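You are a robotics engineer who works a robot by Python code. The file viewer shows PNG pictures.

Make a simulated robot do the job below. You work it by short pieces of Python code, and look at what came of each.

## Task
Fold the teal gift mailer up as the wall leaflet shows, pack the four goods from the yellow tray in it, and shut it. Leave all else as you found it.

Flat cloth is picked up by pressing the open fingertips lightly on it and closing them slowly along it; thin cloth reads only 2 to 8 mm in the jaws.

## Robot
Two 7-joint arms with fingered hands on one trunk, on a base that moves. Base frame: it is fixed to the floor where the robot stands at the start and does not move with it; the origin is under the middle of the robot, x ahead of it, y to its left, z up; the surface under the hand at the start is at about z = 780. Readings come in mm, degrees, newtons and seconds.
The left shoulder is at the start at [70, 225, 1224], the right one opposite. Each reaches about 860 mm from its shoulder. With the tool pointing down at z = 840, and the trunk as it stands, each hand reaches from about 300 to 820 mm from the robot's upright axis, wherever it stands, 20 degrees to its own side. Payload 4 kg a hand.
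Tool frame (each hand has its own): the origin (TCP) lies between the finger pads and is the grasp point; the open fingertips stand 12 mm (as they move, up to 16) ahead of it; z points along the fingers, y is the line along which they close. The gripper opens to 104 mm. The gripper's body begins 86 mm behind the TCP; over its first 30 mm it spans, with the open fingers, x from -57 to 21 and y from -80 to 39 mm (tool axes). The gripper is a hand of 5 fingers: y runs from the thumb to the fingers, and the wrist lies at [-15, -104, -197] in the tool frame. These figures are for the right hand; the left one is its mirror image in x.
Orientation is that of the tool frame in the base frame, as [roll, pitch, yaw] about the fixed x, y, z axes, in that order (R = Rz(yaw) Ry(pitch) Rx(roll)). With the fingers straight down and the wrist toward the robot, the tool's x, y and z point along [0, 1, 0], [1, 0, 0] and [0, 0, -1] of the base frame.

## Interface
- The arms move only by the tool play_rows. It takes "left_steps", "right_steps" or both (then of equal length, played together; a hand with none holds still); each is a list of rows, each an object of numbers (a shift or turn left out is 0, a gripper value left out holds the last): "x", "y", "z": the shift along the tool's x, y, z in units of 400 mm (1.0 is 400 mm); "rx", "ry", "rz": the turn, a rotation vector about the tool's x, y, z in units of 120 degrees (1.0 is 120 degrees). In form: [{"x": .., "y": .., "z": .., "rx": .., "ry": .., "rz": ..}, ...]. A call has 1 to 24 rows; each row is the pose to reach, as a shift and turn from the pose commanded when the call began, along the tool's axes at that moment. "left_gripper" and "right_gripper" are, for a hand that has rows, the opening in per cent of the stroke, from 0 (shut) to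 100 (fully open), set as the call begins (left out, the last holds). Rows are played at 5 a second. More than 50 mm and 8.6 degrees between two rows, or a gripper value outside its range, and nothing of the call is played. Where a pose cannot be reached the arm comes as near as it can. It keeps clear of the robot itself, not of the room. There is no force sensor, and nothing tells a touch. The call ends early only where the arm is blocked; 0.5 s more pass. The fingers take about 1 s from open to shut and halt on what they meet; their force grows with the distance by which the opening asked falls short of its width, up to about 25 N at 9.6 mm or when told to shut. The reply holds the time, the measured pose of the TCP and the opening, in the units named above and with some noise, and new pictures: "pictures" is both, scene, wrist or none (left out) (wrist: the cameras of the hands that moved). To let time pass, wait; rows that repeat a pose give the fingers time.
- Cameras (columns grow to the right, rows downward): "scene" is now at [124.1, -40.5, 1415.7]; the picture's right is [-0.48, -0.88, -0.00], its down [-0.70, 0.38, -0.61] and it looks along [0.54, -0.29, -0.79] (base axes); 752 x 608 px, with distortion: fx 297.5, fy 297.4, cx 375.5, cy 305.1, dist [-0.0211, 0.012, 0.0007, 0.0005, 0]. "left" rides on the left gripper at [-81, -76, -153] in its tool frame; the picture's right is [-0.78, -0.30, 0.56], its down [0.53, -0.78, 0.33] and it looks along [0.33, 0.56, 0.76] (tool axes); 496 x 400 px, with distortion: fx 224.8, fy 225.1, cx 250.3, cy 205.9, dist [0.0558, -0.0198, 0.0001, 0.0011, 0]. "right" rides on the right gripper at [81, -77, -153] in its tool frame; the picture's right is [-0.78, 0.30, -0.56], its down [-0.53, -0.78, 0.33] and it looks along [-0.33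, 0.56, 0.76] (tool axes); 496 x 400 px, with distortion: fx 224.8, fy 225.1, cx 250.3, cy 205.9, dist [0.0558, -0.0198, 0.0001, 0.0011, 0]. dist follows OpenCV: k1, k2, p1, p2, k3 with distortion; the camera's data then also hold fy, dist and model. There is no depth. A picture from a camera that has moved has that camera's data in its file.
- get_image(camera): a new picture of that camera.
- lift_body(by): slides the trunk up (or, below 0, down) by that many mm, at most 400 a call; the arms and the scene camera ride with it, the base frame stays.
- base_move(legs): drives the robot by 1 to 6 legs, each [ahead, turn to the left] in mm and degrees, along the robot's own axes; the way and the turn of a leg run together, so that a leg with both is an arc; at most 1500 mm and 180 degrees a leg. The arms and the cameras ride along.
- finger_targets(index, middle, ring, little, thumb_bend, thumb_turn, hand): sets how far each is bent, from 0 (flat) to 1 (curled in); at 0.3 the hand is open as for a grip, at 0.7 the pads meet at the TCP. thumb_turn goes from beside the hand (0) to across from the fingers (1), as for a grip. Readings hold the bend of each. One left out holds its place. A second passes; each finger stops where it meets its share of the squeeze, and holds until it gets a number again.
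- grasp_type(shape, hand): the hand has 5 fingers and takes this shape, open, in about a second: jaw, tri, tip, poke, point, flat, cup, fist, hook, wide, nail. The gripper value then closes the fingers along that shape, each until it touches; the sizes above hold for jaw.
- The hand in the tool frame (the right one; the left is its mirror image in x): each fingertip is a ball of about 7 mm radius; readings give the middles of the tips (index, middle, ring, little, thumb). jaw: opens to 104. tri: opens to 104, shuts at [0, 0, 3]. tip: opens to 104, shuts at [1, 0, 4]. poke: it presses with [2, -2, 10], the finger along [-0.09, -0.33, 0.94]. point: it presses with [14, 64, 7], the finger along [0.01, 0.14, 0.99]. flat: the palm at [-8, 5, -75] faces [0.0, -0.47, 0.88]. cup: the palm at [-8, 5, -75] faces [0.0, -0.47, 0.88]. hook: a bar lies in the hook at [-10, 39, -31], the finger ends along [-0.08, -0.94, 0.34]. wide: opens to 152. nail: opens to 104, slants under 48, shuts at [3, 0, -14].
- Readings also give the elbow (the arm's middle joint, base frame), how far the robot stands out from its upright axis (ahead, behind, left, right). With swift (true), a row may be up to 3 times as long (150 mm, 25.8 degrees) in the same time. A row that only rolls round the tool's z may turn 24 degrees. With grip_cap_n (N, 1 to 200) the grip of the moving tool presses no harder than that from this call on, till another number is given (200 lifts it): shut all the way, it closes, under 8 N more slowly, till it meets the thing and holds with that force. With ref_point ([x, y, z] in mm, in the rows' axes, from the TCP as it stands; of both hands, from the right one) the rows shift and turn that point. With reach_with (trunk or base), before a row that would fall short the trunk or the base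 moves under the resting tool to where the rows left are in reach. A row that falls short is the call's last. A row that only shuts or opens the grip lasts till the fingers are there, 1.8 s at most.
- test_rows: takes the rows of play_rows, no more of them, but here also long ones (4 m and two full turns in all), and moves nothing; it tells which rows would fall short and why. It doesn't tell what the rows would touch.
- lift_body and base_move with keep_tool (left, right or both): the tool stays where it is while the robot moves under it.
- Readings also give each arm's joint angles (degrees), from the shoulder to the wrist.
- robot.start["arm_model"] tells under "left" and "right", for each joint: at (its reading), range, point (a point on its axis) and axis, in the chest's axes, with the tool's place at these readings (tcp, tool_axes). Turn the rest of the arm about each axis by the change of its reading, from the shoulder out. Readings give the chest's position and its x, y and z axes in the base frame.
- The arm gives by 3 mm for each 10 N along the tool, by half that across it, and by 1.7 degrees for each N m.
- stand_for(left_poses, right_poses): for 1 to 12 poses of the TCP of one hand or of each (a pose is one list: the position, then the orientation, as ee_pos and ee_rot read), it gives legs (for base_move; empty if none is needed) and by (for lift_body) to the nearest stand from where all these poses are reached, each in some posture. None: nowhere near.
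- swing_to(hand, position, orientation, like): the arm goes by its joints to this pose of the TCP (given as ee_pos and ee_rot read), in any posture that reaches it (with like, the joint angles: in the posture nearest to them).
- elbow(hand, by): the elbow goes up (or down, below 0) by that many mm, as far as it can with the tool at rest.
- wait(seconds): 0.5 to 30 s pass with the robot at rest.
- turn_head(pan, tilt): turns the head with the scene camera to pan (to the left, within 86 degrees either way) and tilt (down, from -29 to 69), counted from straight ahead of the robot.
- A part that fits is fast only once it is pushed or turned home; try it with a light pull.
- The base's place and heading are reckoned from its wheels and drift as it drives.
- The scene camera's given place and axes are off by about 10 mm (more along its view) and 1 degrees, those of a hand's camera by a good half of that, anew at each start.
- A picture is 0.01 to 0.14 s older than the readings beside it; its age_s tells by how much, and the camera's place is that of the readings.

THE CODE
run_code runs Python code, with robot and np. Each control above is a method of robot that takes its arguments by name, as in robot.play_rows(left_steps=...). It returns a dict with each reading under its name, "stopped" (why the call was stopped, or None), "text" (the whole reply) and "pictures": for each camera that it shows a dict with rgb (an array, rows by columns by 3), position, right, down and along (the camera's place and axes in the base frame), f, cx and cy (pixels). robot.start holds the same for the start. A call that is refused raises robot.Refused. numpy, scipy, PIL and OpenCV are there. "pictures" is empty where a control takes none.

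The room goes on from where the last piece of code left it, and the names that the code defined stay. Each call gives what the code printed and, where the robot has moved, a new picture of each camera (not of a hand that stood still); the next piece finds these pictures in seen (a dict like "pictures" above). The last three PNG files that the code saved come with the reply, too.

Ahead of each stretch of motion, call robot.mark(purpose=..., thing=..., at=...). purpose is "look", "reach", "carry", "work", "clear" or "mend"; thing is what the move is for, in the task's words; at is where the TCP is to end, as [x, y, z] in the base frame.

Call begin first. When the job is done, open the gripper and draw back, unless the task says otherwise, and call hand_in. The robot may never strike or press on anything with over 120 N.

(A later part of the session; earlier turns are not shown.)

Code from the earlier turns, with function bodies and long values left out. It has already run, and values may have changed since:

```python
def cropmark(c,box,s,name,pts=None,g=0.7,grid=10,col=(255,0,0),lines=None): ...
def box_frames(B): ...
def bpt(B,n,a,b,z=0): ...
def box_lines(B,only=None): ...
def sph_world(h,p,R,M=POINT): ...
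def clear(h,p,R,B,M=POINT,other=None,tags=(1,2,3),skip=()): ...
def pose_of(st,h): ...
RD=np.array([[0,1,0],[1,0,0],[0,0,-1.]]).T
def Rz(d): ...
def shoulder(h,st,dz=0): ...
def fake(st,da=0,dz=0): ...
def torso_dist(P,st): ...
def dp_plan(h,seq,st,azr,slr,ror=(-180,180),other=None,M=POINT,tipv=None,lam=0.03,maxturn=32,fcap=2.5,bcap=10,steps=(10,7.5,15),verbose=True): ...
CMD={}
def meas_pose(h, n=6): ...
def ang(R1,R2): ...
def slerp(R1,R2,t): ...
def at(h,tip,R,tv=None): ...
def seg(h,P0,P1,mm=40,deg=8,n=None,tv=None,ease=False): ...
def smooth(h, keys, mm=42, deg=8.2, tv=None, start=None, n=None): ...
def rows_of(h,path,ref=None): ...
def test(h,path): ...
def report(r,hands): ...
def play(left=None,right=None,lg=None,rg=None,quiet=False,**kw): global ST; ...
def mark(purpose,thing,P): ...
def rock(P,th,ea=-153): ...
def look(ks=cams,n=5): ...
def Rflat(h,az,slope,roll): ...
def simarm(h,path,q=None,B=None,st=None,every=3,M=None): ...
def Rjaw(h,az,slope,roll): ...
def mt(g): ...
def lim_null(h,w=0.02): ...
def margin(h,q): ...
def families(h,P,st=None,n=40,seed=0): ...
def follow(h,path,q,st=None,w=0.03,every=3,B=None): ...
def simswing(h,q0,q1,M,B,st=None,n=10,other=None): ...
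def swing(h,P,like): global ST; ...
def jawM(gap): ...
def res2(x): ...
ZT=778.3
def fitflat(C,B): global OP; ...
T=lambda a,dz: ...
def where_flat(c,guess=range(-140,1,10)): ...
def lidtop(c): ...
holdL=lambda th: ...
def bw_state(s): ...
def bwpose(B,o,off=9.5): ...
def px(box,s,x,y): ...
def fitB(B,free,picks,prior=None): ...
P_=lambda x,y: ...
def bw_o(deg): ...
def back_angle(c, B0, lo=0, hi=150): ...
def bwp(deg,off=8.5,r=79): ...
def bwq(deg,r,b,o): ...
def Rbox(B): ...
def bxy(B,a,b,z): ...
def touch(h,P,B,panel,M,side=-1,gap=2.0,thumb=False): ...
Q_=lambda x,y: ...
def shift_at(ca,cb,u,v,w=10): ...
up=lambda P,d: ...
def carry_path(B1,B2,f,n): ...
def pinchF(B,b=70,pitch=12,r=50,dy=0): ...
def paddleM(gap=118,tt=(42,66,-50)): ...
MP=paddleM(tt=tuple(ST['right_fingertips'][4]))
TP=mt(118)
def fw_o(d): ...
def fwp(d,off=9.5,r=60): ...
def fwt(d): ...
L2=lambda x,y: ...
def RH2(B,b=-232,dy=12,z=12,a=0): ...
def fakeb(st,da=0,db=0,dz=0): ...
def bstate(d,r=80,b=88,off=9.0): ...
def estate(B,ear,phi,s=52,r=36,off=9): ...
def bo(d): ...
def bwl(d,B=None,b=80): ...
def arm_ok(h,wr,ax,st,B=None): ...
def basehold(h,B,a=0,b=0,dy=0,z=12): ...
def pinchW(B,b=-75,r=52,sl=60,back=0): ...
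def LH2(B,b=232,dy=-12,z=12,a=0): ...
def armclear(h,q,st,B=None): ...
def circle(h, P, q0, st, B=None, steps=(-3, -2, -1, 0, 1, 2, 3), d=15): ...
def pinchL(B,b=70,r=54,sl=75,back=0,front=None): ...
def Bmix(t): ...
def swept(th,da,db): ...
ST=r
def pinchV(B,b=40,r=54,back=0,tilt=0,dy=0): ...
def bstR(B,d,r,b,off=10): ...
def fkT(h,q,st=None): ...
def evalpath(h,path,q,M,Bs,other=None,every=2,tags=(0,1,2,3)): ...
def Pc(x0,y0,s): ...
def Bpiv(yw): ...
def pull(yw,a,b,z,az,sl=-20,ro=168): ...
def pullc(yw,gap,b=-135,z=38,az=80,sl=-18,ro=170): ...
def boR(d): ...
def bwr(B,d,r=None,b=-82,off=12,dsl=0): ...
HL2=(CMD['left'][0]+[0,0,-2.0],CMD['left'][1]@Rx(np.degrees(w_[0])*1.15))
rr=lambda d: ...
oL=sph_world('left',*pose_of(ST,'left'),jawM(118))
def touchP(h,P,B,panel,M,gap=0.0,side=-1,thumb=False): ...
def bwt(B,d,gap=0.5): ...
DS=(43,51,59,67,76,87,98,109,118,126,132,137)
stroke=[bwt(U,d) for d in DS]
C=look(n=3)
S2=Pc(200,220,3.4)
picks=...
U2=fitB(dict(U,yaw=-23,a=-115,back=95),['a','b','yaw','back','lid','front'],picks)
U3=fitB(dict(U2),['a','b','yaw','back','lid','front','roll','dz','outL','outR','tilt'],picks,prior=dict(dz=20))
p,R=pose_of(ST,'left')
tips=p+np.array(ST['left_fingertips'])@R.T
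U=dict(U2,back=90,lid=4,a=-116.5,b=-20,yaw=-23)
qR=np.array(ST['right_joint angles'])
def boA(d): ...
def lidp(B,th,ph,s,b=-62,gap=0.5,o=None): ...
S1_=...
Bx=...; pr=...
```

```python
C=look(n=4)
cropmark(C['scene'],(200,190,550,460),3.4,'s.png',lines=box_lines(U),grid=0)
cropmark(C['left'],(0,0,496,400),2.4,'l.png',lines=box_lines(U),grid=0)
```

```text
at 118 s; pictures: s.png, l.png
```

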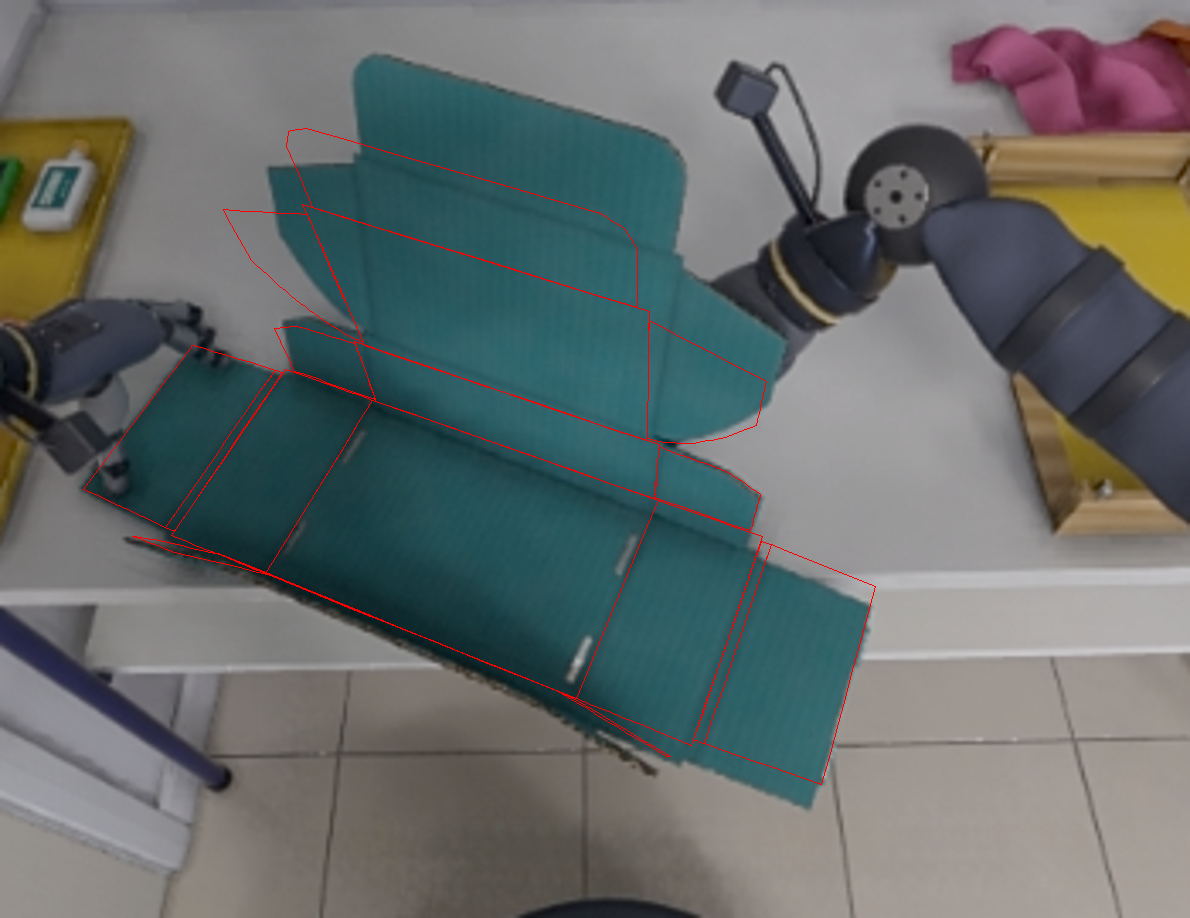

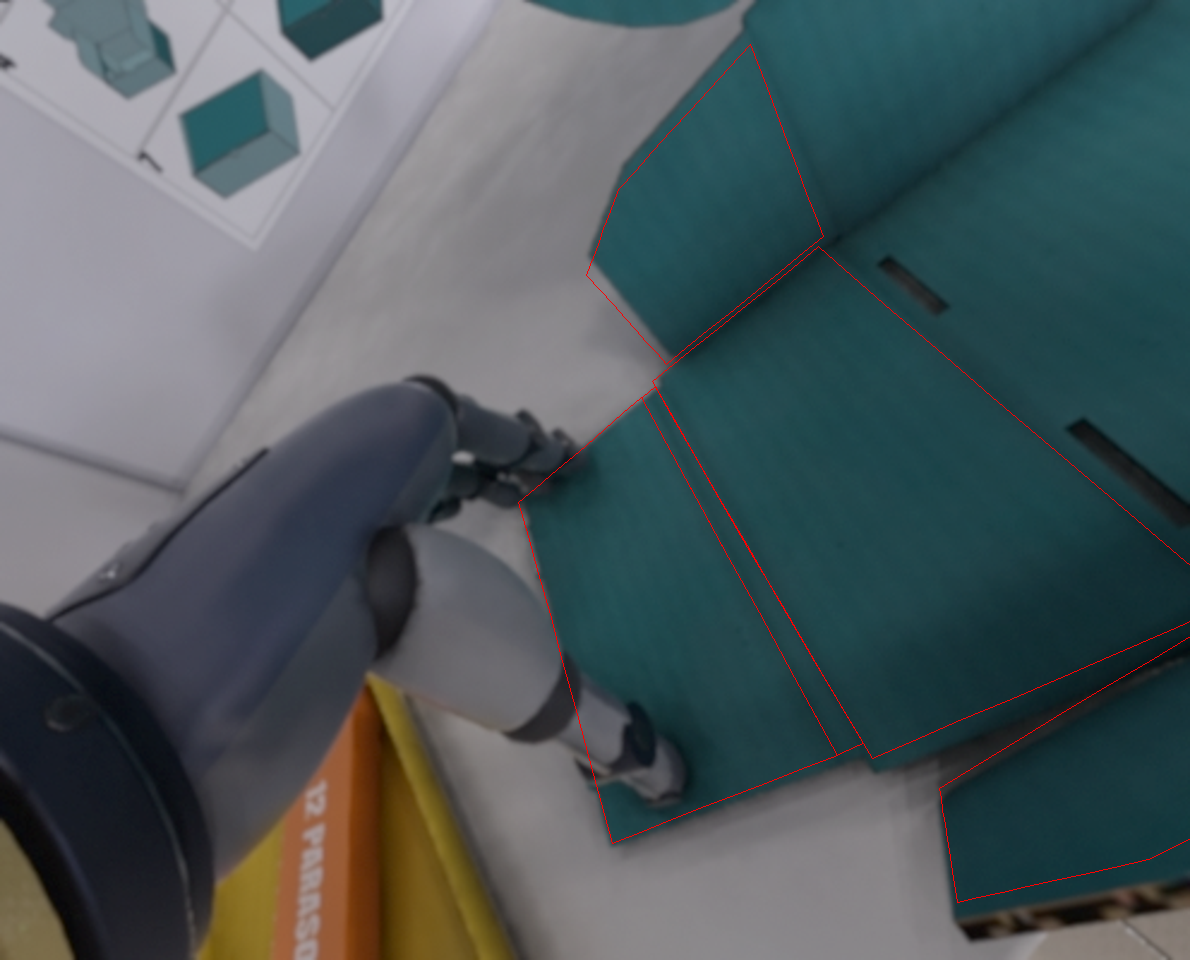

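```python
S3=Pc(200,190,3.4)
picks=[(C['scene'],'inR',(67.5,-268.5),S3(869,604)),(C['scene'],'inR',(-67.5,-268.5),S3(810,808)),(C['scene'],'inL',(-67.5,268.5),S3(82,487)),
(C['scene'],'dustR',(265,-168),S3(786,342)),(C['scene'],'dustL',(265,168),S3(268,167)),(C['scene'],'earBL',(131,180),S3(283,321)),(C['scene'],'earBR',(131,-180),S3(759,499)),(C['scene'],'outR',(-74.5,-189),S3(682,766)),
(C['scene'],'earFR',(-131,-180),S3(657,772)),(C['scene'],'earFL',(-131,180),S3(125,539)),(C['scene'],'lid',(296.5,-102.5),S3(684,256)),(C['scene'],'lid',(296.5,102.5),S3(354,153)),
(C['left'],'inL',(-67.5,268.5),Q_(611,846)),(C['left'],'outL',(-74.5,189),Q_(874,772)),(C['left'],'earBL',(131,180),Q_(589,257)),(C['left'],'base',(74.5,113),Q_(835,245)),(C['left'],'earFL',(-131,180),Q_(962,930)),(C['left'],'earFL',(-77,180),Q_(940,797)),
(C['left'],'base',(39.5,107.5),Q_(913,286)),(C['scene'],'base',(-39.5,-107.5),S3(579,660))]
U2=fitB(dict(U,back=80),['a','b','yaw','back','lid','front'],picks)
U3=fitB(dict(U2),['a','b','yaw','back','lid','front','roll','dz','outL','outR','tilt'],picks,prior=dict(dz=20))
r=robot.play_rows if False else None
for B in (U2,U3):
    p,R=pose_of(ST,'right'); tips=p+np.array(ST['right_fingertips'])@R.T; Rb,tb=box_frames(B)['back']; print(((tips-tb)@Rb).round(1)[:4].tolist())
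```

```text
{'a': -123.6, 'b': -18.1, 'yaw': -24.6, 'back': 79.7, 'front': 75.1, 'earFR': -8.9, 'earFL': -8.0, 'earBR': 0, 'lid': -1.3} res [1.8 1.1 0.6 1.2 0.5 0.8 1.6 0.7 1.6 0.9 0.8 0.3 0.7 1.2 0.6 0.8 0.5 2.  1.9 1.2]
{'a': -123.6, 'b': -18.2, 'yaw': -24.5, 'back': 80.4, 'front': 75.3, 'earFR': -8.9, 'earFL': -8.0, 'earBR': 0, 'lid': -2.4, 'roll': -0.1, 'dz': 0.6, 'outL': 0.1, 'outR': -1.6, 'tilt': 0.1} res [1.9 0.9 0.5 1.3 0.4 0.6 1.6 0.6 1.4 0.9 0.5 0.1 0.7 1.2 0.5 0.8 0.5 2.1 1.7 1.3]
[[139.6, -48.6, -5.2], [120.3, -65.2, -8.1], [118.5, -77.2, -7.6], [124.6, -100.4, -10.5]]
[[138.7, -48.7, -6.2], [119.4, -65.4, -8.7], [117.6, -77.3, -8.2], [123.5, -100.5, -11.1]]
at 118 s; pictures: none, as the robot has not moved
```

```python
U=dict(U2,lid=0)
S1_=[lidp(U,76,0,-12,b=-64,o=(146,14,152)),lidp(U,76,0,18,o=(143,11,152)),lidp(U,80,2,48,o=(141,9,152)),lidp(U,89,10,66),lidp(U,95,22,70),lidp(U,99,34,70),lidp(U,102,45,70),lidp(U,104,53,70)]
pr=CMD['right']
for Bx,P in S1_: print(round(np.linalg.norm(P[0]-pr[0])),round(ang(P[1],pr[1]),1),end=' | '); pr=P
mark('work','back wall of the teal gift mailer',S1_[-1][1])
play(right=[P for _,P in S1_])
C=look(n=2); Bx=S1_[-1][0]
cropmark(C['scene'],(200,240,550,510),3.4,'s.png',lines=box_lines(Bx),grid=0)
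cropmark(C['left'],(0,0,496,400),2.4,'l.png',lines=box_lines(Bx),grid=0)
```

```text
17 5.0 | 31 4.2 | 32 2.8 | 32 6.8 | 36 7.7 | 31 6.3 | 27 6.7 | 20 5.3 | stopped: None t 119.6 chest z 1223.1
  right tcp [-182.   -60.6  944.3] off [-2.9  0.  -0.5] 0.4 deg w 49.8 idx [-146.7  -61.6  903.1] thumb [-109.6  -81.   952.4] elbow [-279. -475. 1000.] 
     q [40.8, 27.4, -56.8, 120.7, 60.7, -83.2, 115.2] bend [0.33, 0.33, 0.27, 0.3, 1.0, 0.2]
at 120 s; pictures: scene, right, s.png, l.png
```

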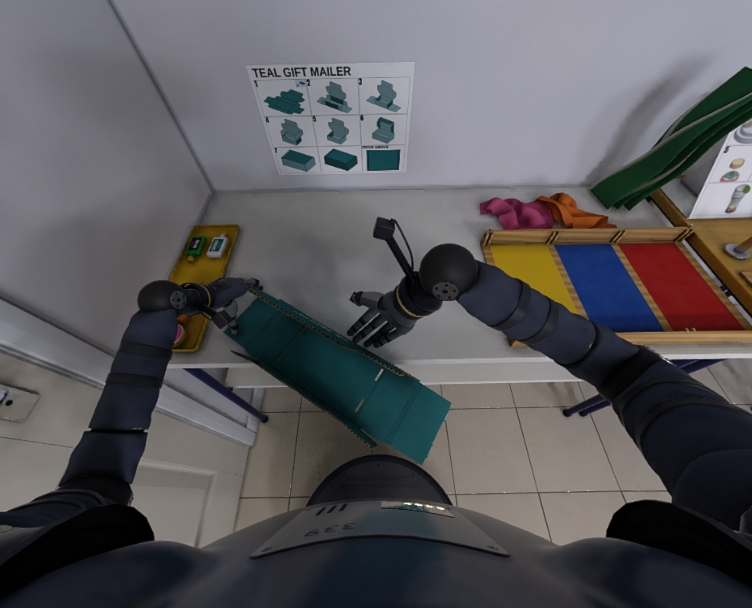

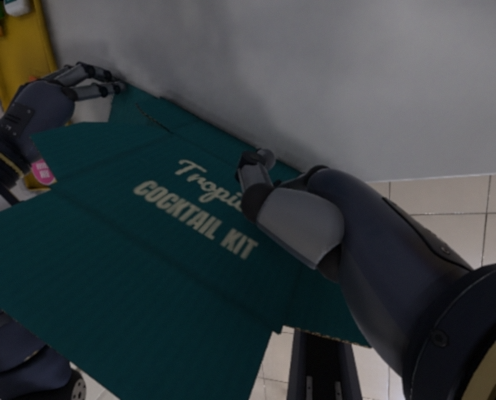

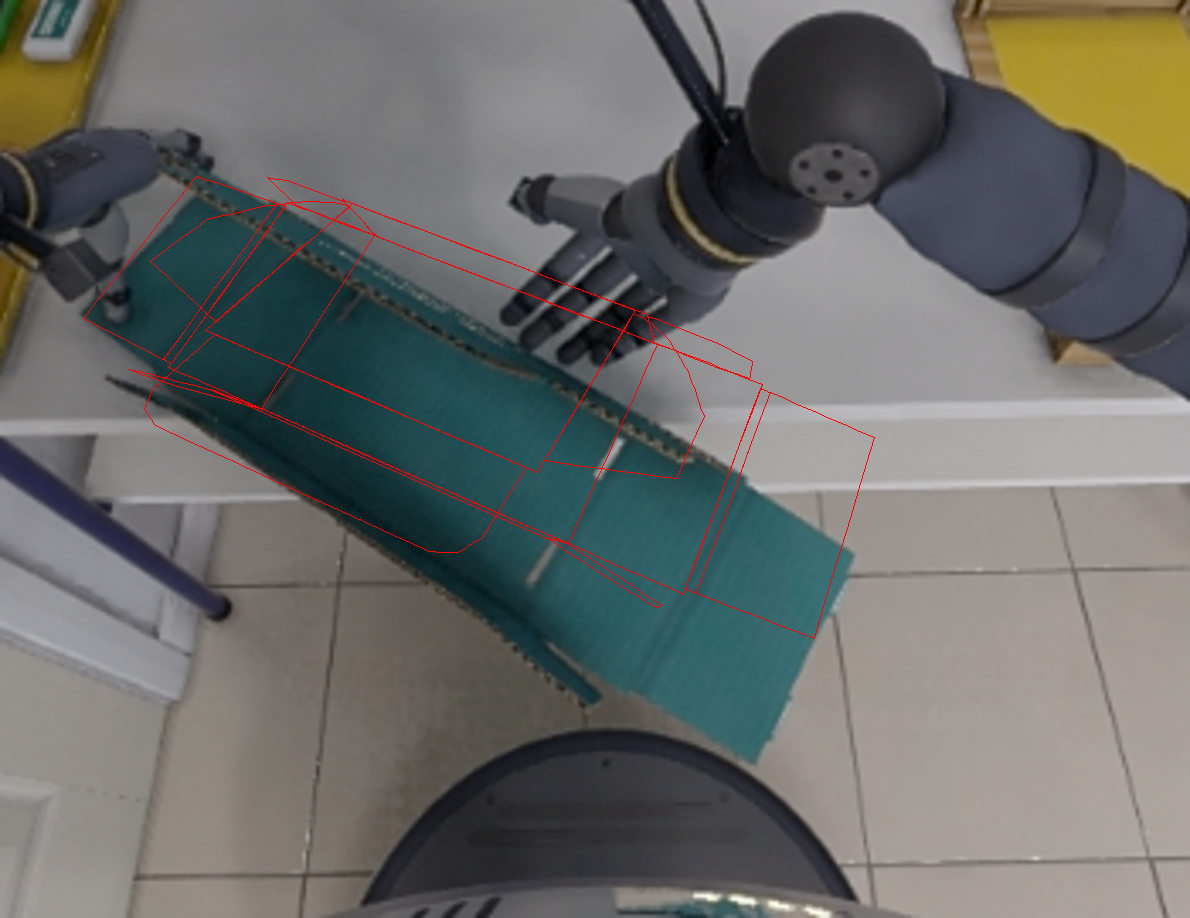

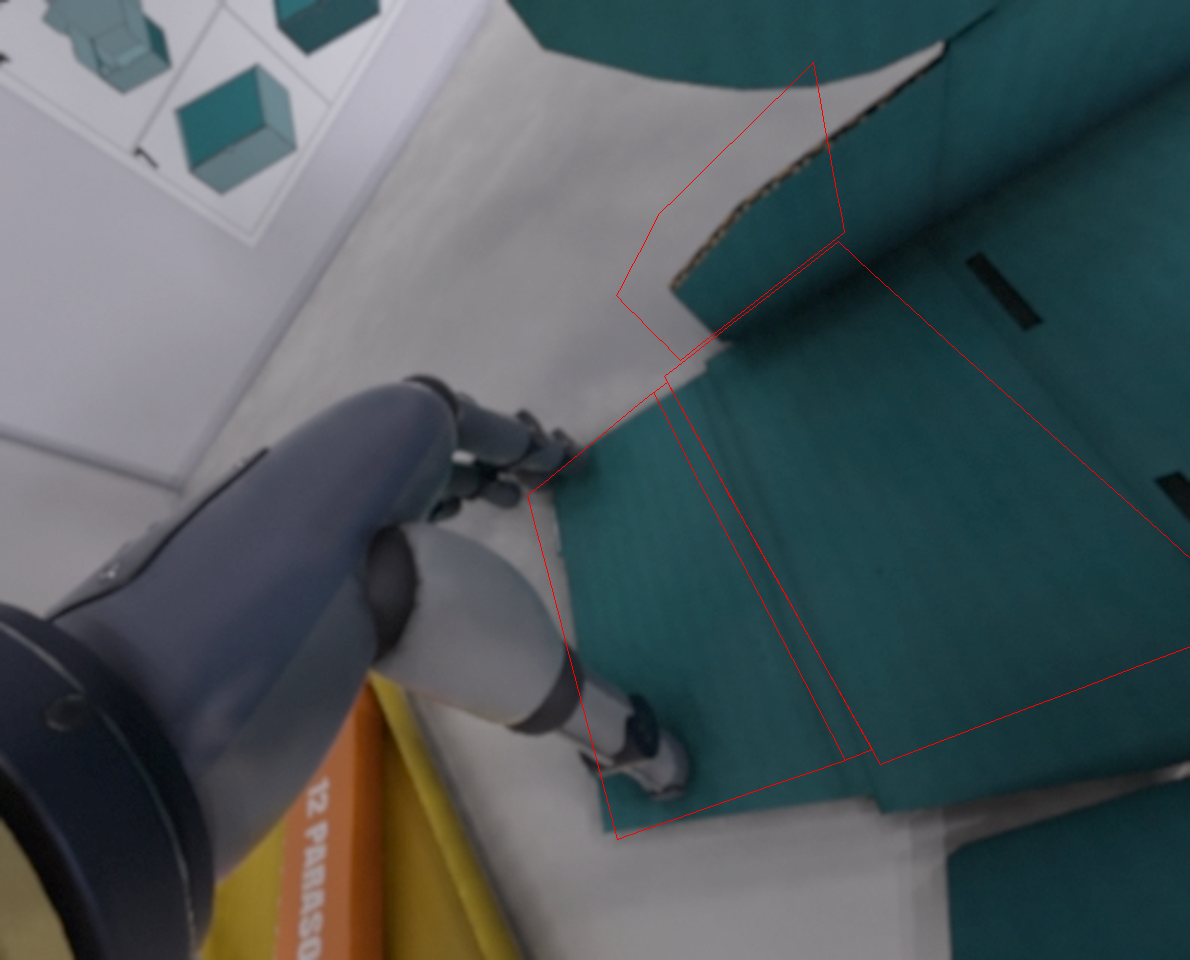

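```python
K=[lidp(U,97,26,66,o=(140,14,152))[1],lidp(U,84,4,52,o=(128,0,153))[1],lidp(U,70,0,38,b=-80,o=(112,-12,156))[1]]
pb_=smooth('right',K,tv=TP)
mark('mend','teal gift mailer',K[-1])
play(right=pb_)
C=look(n=4); Bx=dict(U,yaw=-36,a=-172,b=-3,back=55)
cropmark(C['scene'],(200,220,550,490),3.4,'s.png',lines=box_lines(Bx),grid=0)
cropmark(C['left'],(0,0,496,400),2.4,'l.png',lines=box_lines(Bx),grid=0)
```

```text
stopped: None t 121.9 chest z 1223.1
  right tcp [ -51.2 -162.2  932.4] off [-2.3  0.2 -1.5] 0.2 deg w 50.3 idx [ -23.3 -149.1  887.8] thumb [  -0.7 -208.4  900.2] elbow [-392. -511.  956.] 
     q [15.8, 33.9, -29.2, 100.2, 91.8, -50.9, 93.8] bend [0.33, 0.3, 0.27, 0.3, 1.0, 0.2]
at 122 s; pictures: scene, right, s.png, l.png
```

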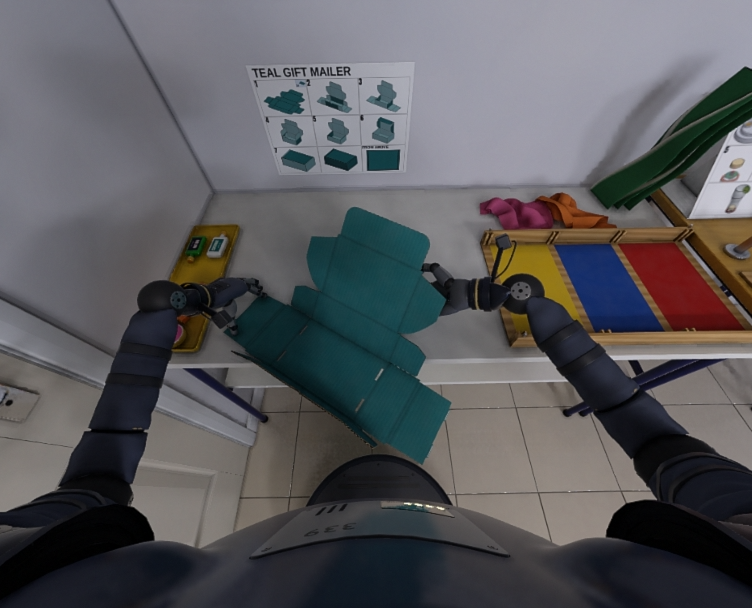

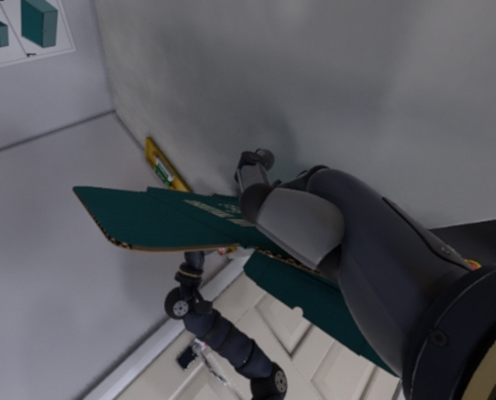

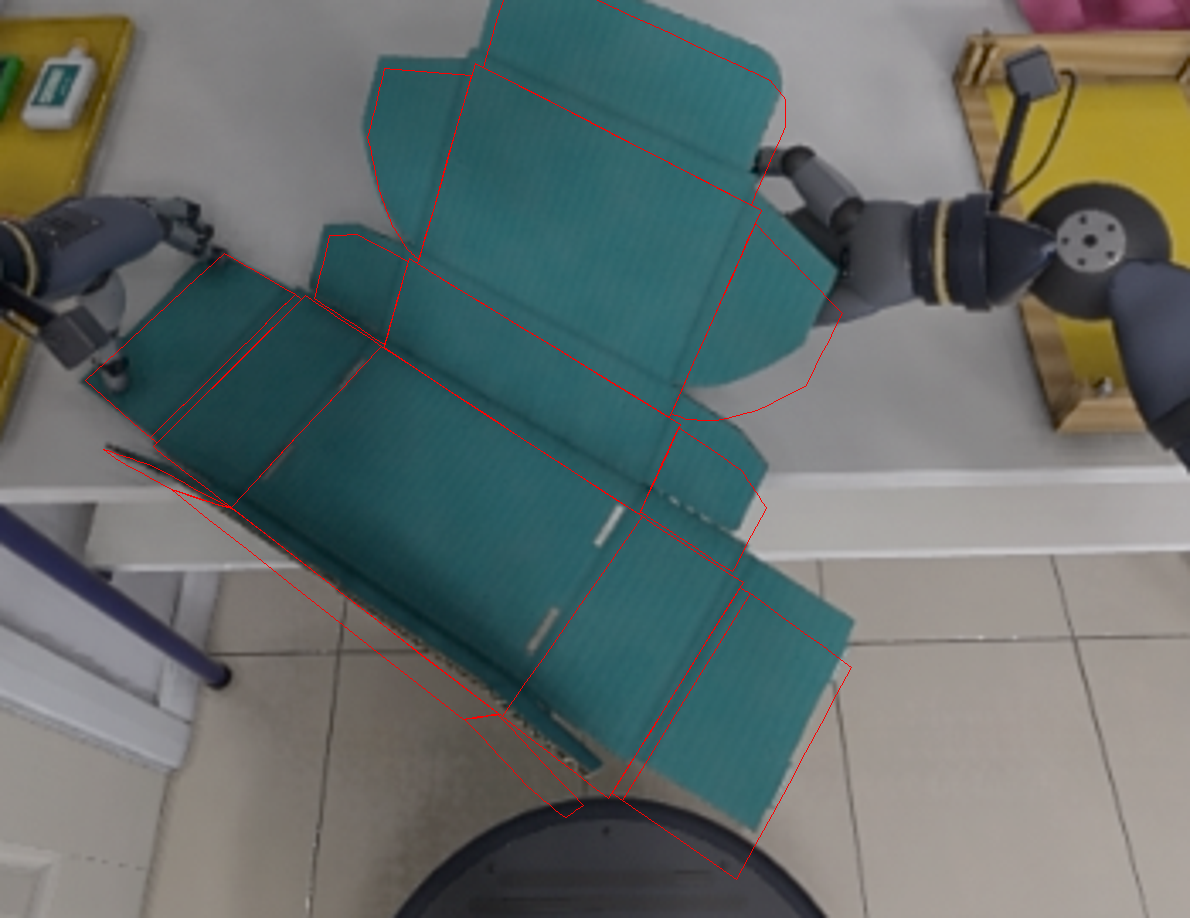

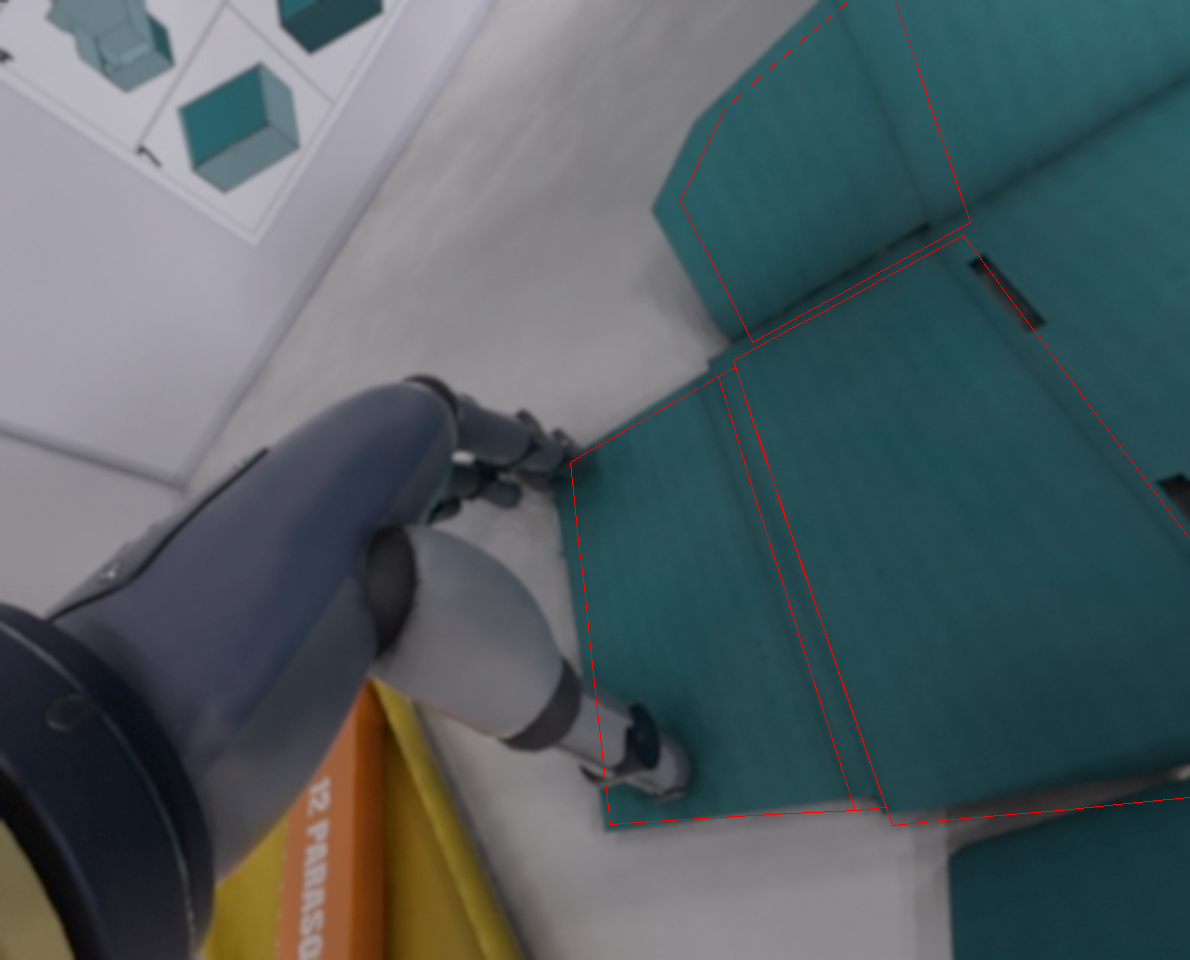

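```python
picks=[(C['scene'],'inR',(67.5,-268.5),S2(853,621)),(C['scene'],'inR',(-67.5,-268.5),S2(754,830)),(C['scene'],'inL',(-67.5,268.5),S2(82,381)),
(C['scene'],'dustR',(265,-168),S2(838,269)),(C['scene'],'dustL',(265,168),S2(378,56)),(C['scene'],'earBL',(131,180),S2(325,225)),(C['scene'],'earBR',(131,-180),S2(768,466)),(C['scene'],'earBR',(77,-180),S2(739,530)),(C['scene'],'outR',(74.5,-189),S2(747,546)),
(C['scene'],'earFR',(-131,-180),S2(588,775)),(C['scene'],'earFR',(-77,-180),S2(601,765)),(C['scene'],'earFL',(-131,180),S2(107,446)),(C['scene'],'lid',(296.5,102.5),S2(474,47)),
(C['left'],'inL',(-67.5,268.5),Q_(606,831)),(C['left'],'outL',(-74.5,189),Q_(886,815)),(C['left'],'outL',(74.5,189),Q_(710,361)),(C['left'],'earBL',(131,180),Q_(652,208)),(C['left'],'earFL',(-77,180),Q_(949,856)),
(C['left'],'base',(39.5,107.5),Q_(1007,293)),(C['scene'],'base',(-39.5,-107.5),S2(543,632)),(C['scene'],'base',(39.5,-107.5),S2(609,526))]
U2=fitB(dict(U,yaw=-35,a=-165,back=55),['a','b','yaw','back','lid','front'],picks)
U3=fitB(dict(U2),['a','b','yaw','back','lid','front','roll','dz','outL','outR','tilt'],picks,prior=dict(dz=20))
print(clear('right',*pose_of(ST,'right'),U2,MP,tags=(0,1,2,3)))
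cropmark(C['scene'],(200,190,550,480),3.2,'s.png',lines=box_lines(U2),grid=0)
p,R=pose_of(ST,'left'); tips=p+np.array(ST['left_fingertips'])@R.T; print(((tips-[U2['a'],U2['b'],ZT])@Rbox(U2)).round(1).tolist(),p-CMD['left'][0])
```

```text
{'a': -158.8, 'b': -6.6, 'yaw': -33.0, 'back': 52.5, 'front': 75.6, 'earFR': -8.9, 'earFL': -8.0, 'earBR': 0, 'lid': -0.2} res [1.8 1.5 0.3 0.9 0.7 0.3 1.  1.8 0.6 1.2 1.7 0.6 0.6 1.2 2.2 2.2 2.4 0.6 3.  0.5 0.9]
{'a': -159.2, 'b': -6.5, 'yaw': -33.0, 'back': 51.4, 'front': 76.2, 'earFR': -8.9, 'earFL': -8.0, 'earBR': 0, 'lid': 0.5, 'roll': -0.7, 'dz': 2.6, 'outL': 0.4, 'outR': -4.8, 'tilt': 0.6} res [1.5 1.2 0.1 0.9 1.  0.4 0.8 1.3 0.6 1.  1.6 0.6 1.5 0.1 1.6 0.8 0.8 1.3 1.2 0.4 0.9]
[(-2.9, 'dustR', 2), (11.1, 'lid', 0), (38.2, 'back', 0)]
[[57.7, 250.0, 13.5], [58.8, 266.4, 13.0], [56.9, 282.3, 16.6], [50.7, 297.3, 35.6], [-56.7, 238.5, 9.7]] [ 0.6   1.49 11.3 ]
at 122 s; pictures: s.png
```

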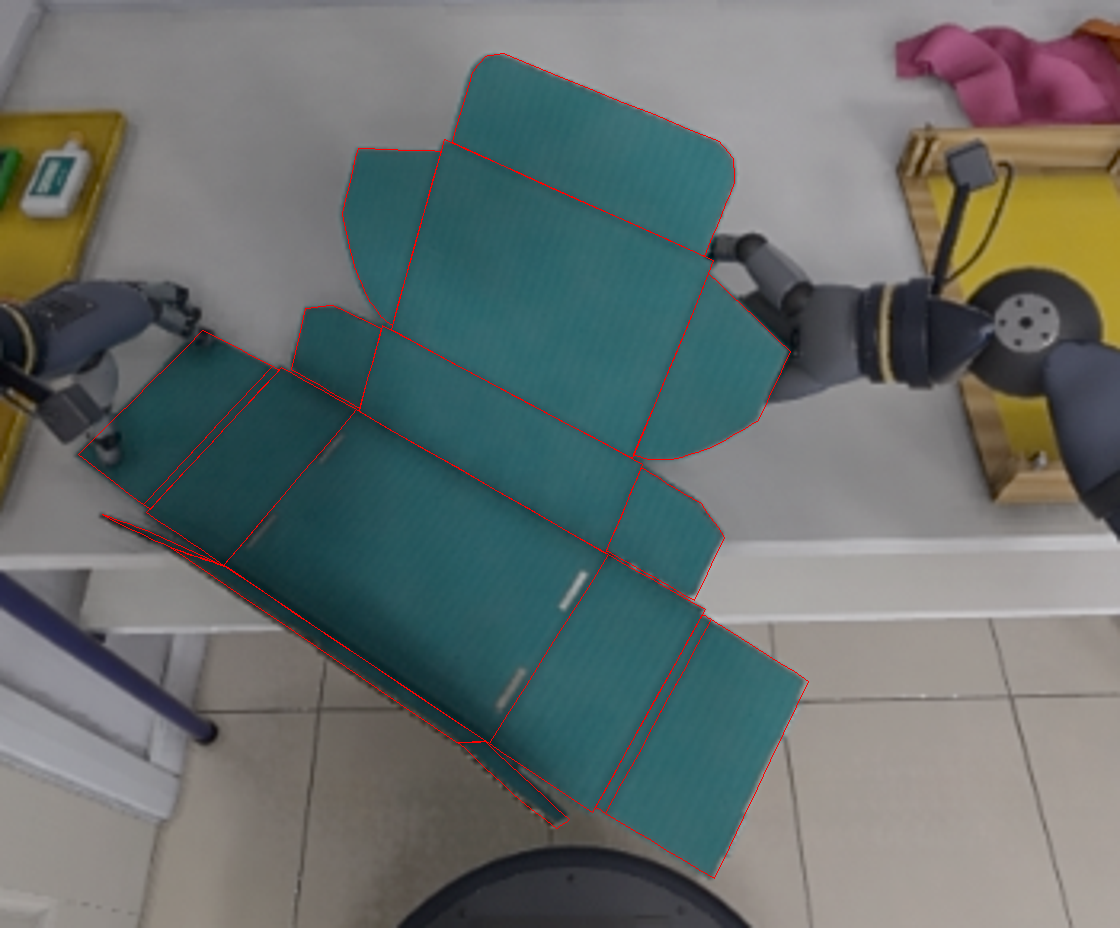

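```python
U=dict(U2,lid=0); qL=np.array(ST['left_joint angles']); qR=np.array(ST['right_joint angles'])
B2=dict(U,a=-78,b=-40,yaw=-18)
def Bm(A,B,t): return dict(A,**{k:A[k]+(B[k]-A[k])*t for k in('a','b','yaw')})
def Lin(B,a,b,z=24,dy=0): return (bxy(B,a,b,z),Rz(B['yaw']+dy)@RD)
for a in (6,10,14,18): print(a,clear('left',*Lin(U,a,-42),U,jawM(118),tags=(0,1,2,3)))
L0_=CMD['left']
glide=[(L0_[0]+[0,0,14],L0_[1])]+smooth('left',[Lin(U,0,215,27,6),Lin(U,3,80,26),Lin(U,6,-42)],start=(L0_[0]+[0,0,14],L0_[1]))
q=evalpath('left',glide[1:],qL,jawM(118),[U],every=2)
push=[Lin(Bm(U,B2,t),16,-42) for t in (0.1,0.3,0.55,0.8,1)]
q,w=follow('left',push,q,every=2)
RS=lidp(B2,50,0,30,b=-80,gap=10,o=(103,-22,158))[1]; print(RS[0].round(),clear('right',*RS,B2,MP,tags=(0,1,2,3)))
pR=smooth('right',[RS],tv=TP); evalpath('right',pR,qR,MP,[U]); print(test('right',pR))
```

```text
6 [(11.4, 'back', 0), (11.4, 'base', 0), (13.0, 'table', 0)]
10 [(8.3, 'back', 0), (11.4, 'base', 0), (13.0, 'table', 0)]
14 [(5.1, 'back', 0), (11.4, 'base', 0), (13.0, 'table', 0)]
18 [(1.9, 'back', 0), (11.6, 'base', 0), (13.0, 'table', 0)]
   0 [  6.  30.  -3. 102.  42. -69. -18.] err 0.0 elbow [-429.  277.  940.] (66, 'handle')
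   2 [  1.  28.  -8. 112.  36. -70. -12.] err 0.0 elbow [-453.  265.  930.] (67, 'torso')
   4 [ -2.  24. -16. 120.  27. -72.  -6.] err 0.0 elbow [-471.  245.  920.] (57, 'torso')
   6 [ -5.  19. -26. 125.  14. -74.   2.] err 0.0 elbow [-489.  212.  908.] (42, 'torso')
   7 [ -6.  17. -30. 126.   9. -75.   4.] err 0.0 elbow [-494.  200.  904.] (36, 'torso')
n 8 margin 18 hand (11.4, 'back', 0) 7
   0 [ -3.  15. -31. 123.   8. -75.   6.] err 0.0 elbow [-477.  189.  901.] (32, 'torso')
   2 [  3.  10. -32. 116.   4. -76.  12.] err 0.0 elbow [-443.  161.  898.] (23, 'torso')
   4 [  9.   6. -33. 107.  -1. -77.  18.] err 0.0 elbow [-408.  137.  901.] (17, 'torso')
[  37. -191.  896.] [(9.4, 'earBR', 1), (13.9, 'back', 0), (14.0, 'lid', 0)]
   0 [ 18.  30. -27.  90.  98. -53.  86.] err 0.0 elbow [-378. -493.  953.] (67, 'rackF')
   2 [ 25.  21. -23.  67. 106. -61.  71.] err 0.0 elbow [-338. -449.  950.] (26, 'rackF')
n 3 margin 44 hand (24.9, 'dustR', 2) 0
every row is in reach
at 122 s; pictures: scene
```

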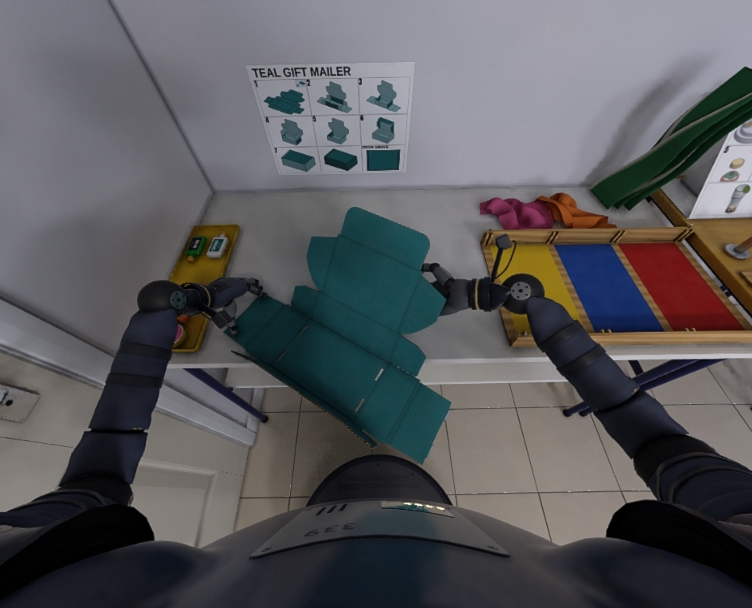

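```python
glide=[(L0_[0]+[0,0,14],L0_[1])]+smooth('left',[Lin(U,0,215,25,6),Lin(U,3,80,24),Lin(U,8,-42,22)],start=(L0_[0]+[0,0,14],L0_[1]))
push=[Lin(Bm(U,B2,t),17,-42,21) for t in (0.05,0.22,0.42,0.6)]
mark('mend','teal gift mailer',push[-1])
play(left=glide+push,right=pR)
C=look(n=4); Bx=Bm(U,B2,0.6)
cropmark(C['scene'],(200,190,550,460),3.4,'s.png',lines=box_lines(Bx),grid=0)
```

```text
stopped: None t 125.7 chest z 1222.8
  left tcp [-111.9  -72.1  800. ] off [-0.  -0.1  0.7] 0.3 deg w 103.4 idx [-63.  -99.7 797. ] thumb [-166.2  -48.7  797.4] elbow [-425.  177.  901.] 
     q [5.9, 12.8, -35.8, 114.7, 4.1, -76.0, 16.7] bend [0.31, 0.3, 0.31, 0.31, 0.33, 0.97]
  right tcp [  36.8 -190.4  896.4] off [-0.7  0.5  0.6] 0.3 deg w 49.8 idx [  64.4 -171.1  852.3] thumb [  85.1 -231.5  855.2] elbow [-339. -454.  948.] 
     q [24.5, 22.3, -23.8, 68.6, 107.2, -60.1, 70.9] bend [0.32, 0.3, 0.27, 0.3, 1.0, 0.2]
at 126 s; pictures: scene, right, left, s.png
```

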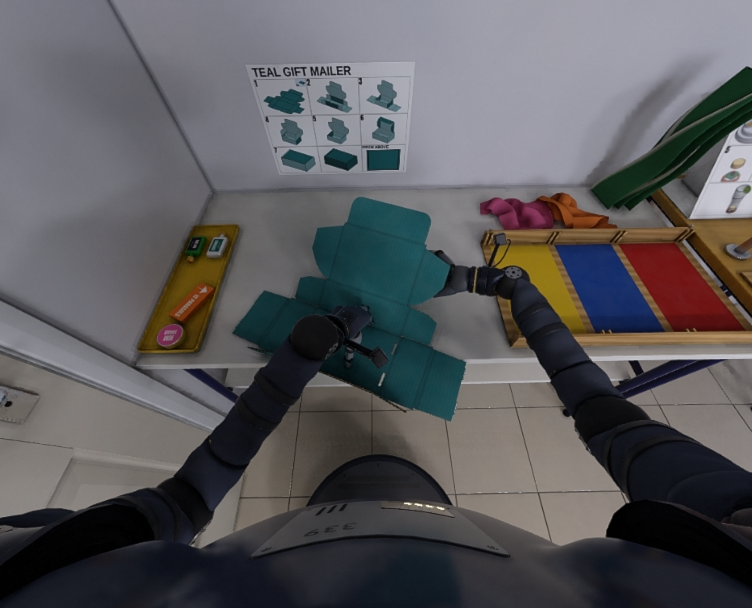

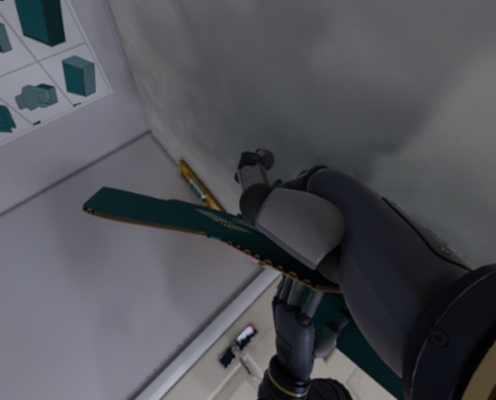

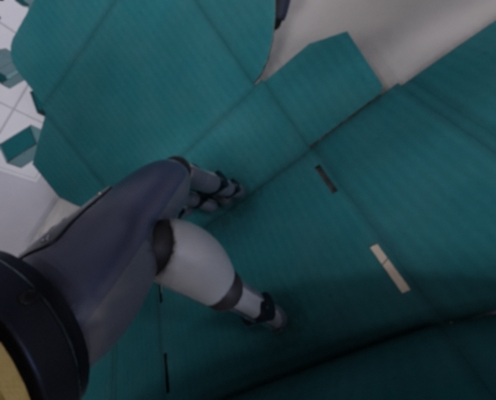

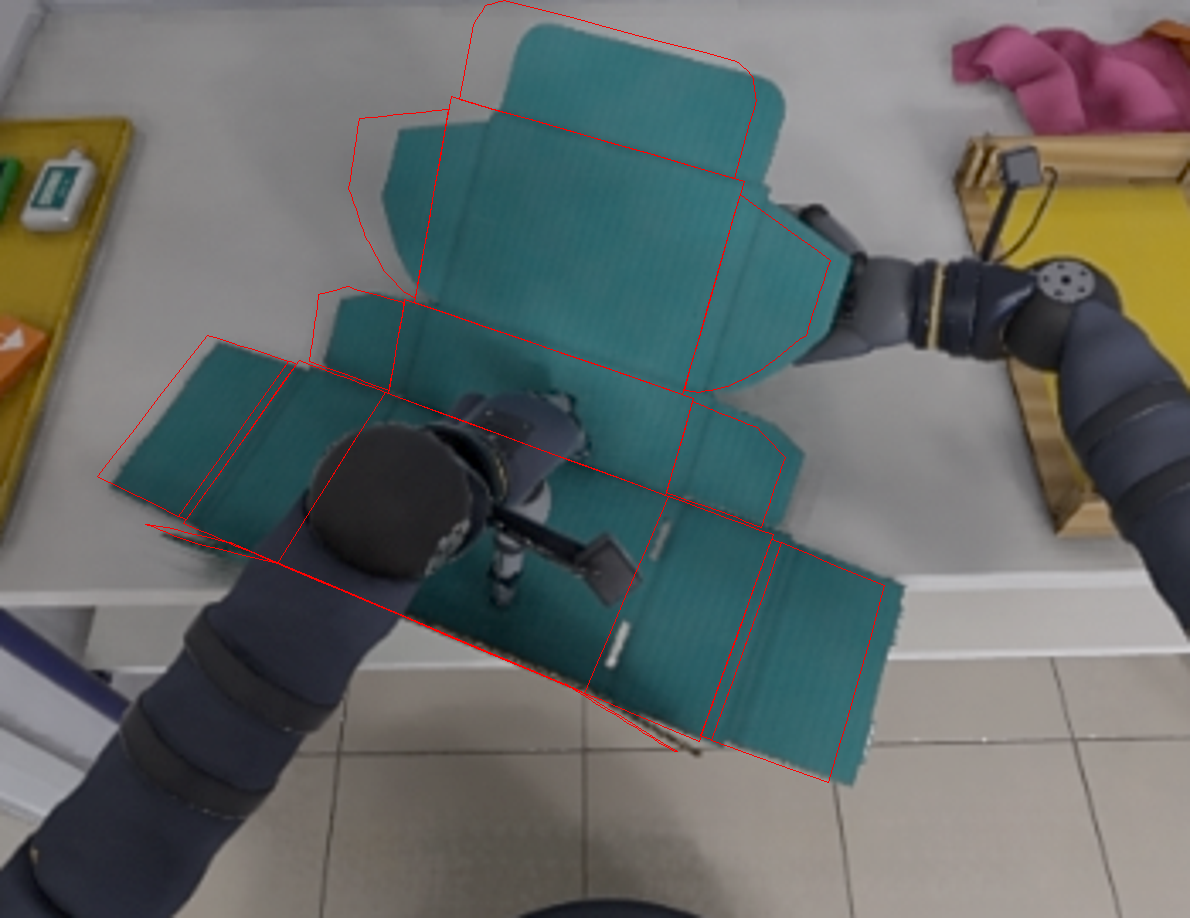

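```python
picks=[(C['scene'],'inR',(67.5,-268.5),S3(904,586)),(C['scene'],'inR',(-67.5,-268.5),S3(851,787)),(C['scene'],'inL',(-67.5,268.5),S3(112,486)),(C['scene'],'inL',(67.5,268.5),S3(221,342)),
(C['scene'],'dustR',(265,-168),S3(851,256)),(C['scene'],'dustL',(265,168),S3(399,129)),(C['scene'],'earBL',(131,180),S3(340,298)),(C['scene'],'earBR',(131,-180),S3(803,454)),(C['scene'],'earFR',(-131,-180),S3(700,753)),(C['scene'],'earFL',(-131,180),S3(162,534)),(C['scene'],'base',(-39.5,-107.5),S3(617,645))]
U=fitB(dict(U,yaw=-24,a=-113,b=-40,back=45),['a','b','yaw','back'],picks)
Lb=(CMD['left'][0]-[U['a'],U['b'],ZT])@Rbox(U); print(Lb)
B2=dict(U,a=-76,b=-52,yaw=-17.5)
push=[Lin(Bm(U,B2,t),Lb[0],Lb[1],21) for t in (0.4,0.8,1)]
print([ (P[0]-CMD['left'][0]).round() for P in push], clear('right',*CMD['right'],B2,MP,tags=(0,1,2,3)))
```

```text
{'a': -114.3, 'b': -38.4, 'yaw': -23.3, 'back': 39.7, 'front': 75.6, 'earFR': -8.9, 'earFL': -8.0, 'earBR': 0, 'lid': 0} res [0.2 0.8 0.4 0.8 0.5 0.6 0.2 0.4 0.8 0.3 0.5]
[ 15.49 -29.83  21.  ]
[array([17., -5.,  0.]), array([ 33., -11.,   0.]), array([ 42., -13.,   0.])] [(-10.2, 'dustR', 2), (-10.2, 'earBR', 1), (-7.1, 'lid', 0)]
at 126 s; pictures: none, as the robot has not moved
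```

```python
qL=np.array(ST['left_joint angles']); qR=np.array(ST['right_joint angles'])
RS=bwr(B2,38,114,-88,15,0); print(RS[0].round(),clear('right',*RS,dict(B2,back=39),MP,tags=(0,1,2,3)))
pR=seg('right',CMD['right'],RS,n=2); follow('right',pR,qR,every=1); print(test('right',pR))
mark('mend','teal gift mailer',push[-1])
play(left=push,right=pR)
C=look(n=4)
cropmark(C['scene'],(200,170,550,440),3.4,'s.png',lines=box_lines(B2),grid=0)
```

```text
[  52. -218.  889.] [(4.2, 'lid', 0), (4.3, 'earBR', 1), (4.8, 'dustR', 0)]
   0 [ 25.  21. -21.  64. 109. -63.  70.] err 0.0 elbow [-334. -447.  949.] (16, 'rackF')
   1 [ 26.  20. -18.  59. 111. -66.  69.] err 0.0 elbow [-329. -441.  950.] (8, 'rackF')
every row is in reach
stopped: None t 126.8 chest z 1222.6
  left tcp [-70.  -83.8 800.6] off [0.2 1.3 1.3] 0.1 deg w 103.5 idx [ -18.2 -105.6  797.7] thumb [-126.6  -66.9  797.9] elbow [-382.  172.  910.] 
     q [14.5, 12.3, -40.6, 107.0, 2.4, -76.2, 27.5] bend [0.31, 0.31, 0.31, 0.31, 0.33, 0.97]
  right tcp [  49.6 -216.1  888.8] off [-2.4  1.8  0.3] 0.5 deg w 49.8 idx [  74.6 -193.1  845.1] thumb [  93.6 -253.9  840.3] elbow [-329. -447.  951.] 
     q [26.0, 20.8, -20.7, 59.8, 112.7, -64.8, 68.3] bend [0.32, 0.3, 0.27, 0.3, 1.0, 0.2]
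at 127 s; pictures: scene, right, left, s.png
```

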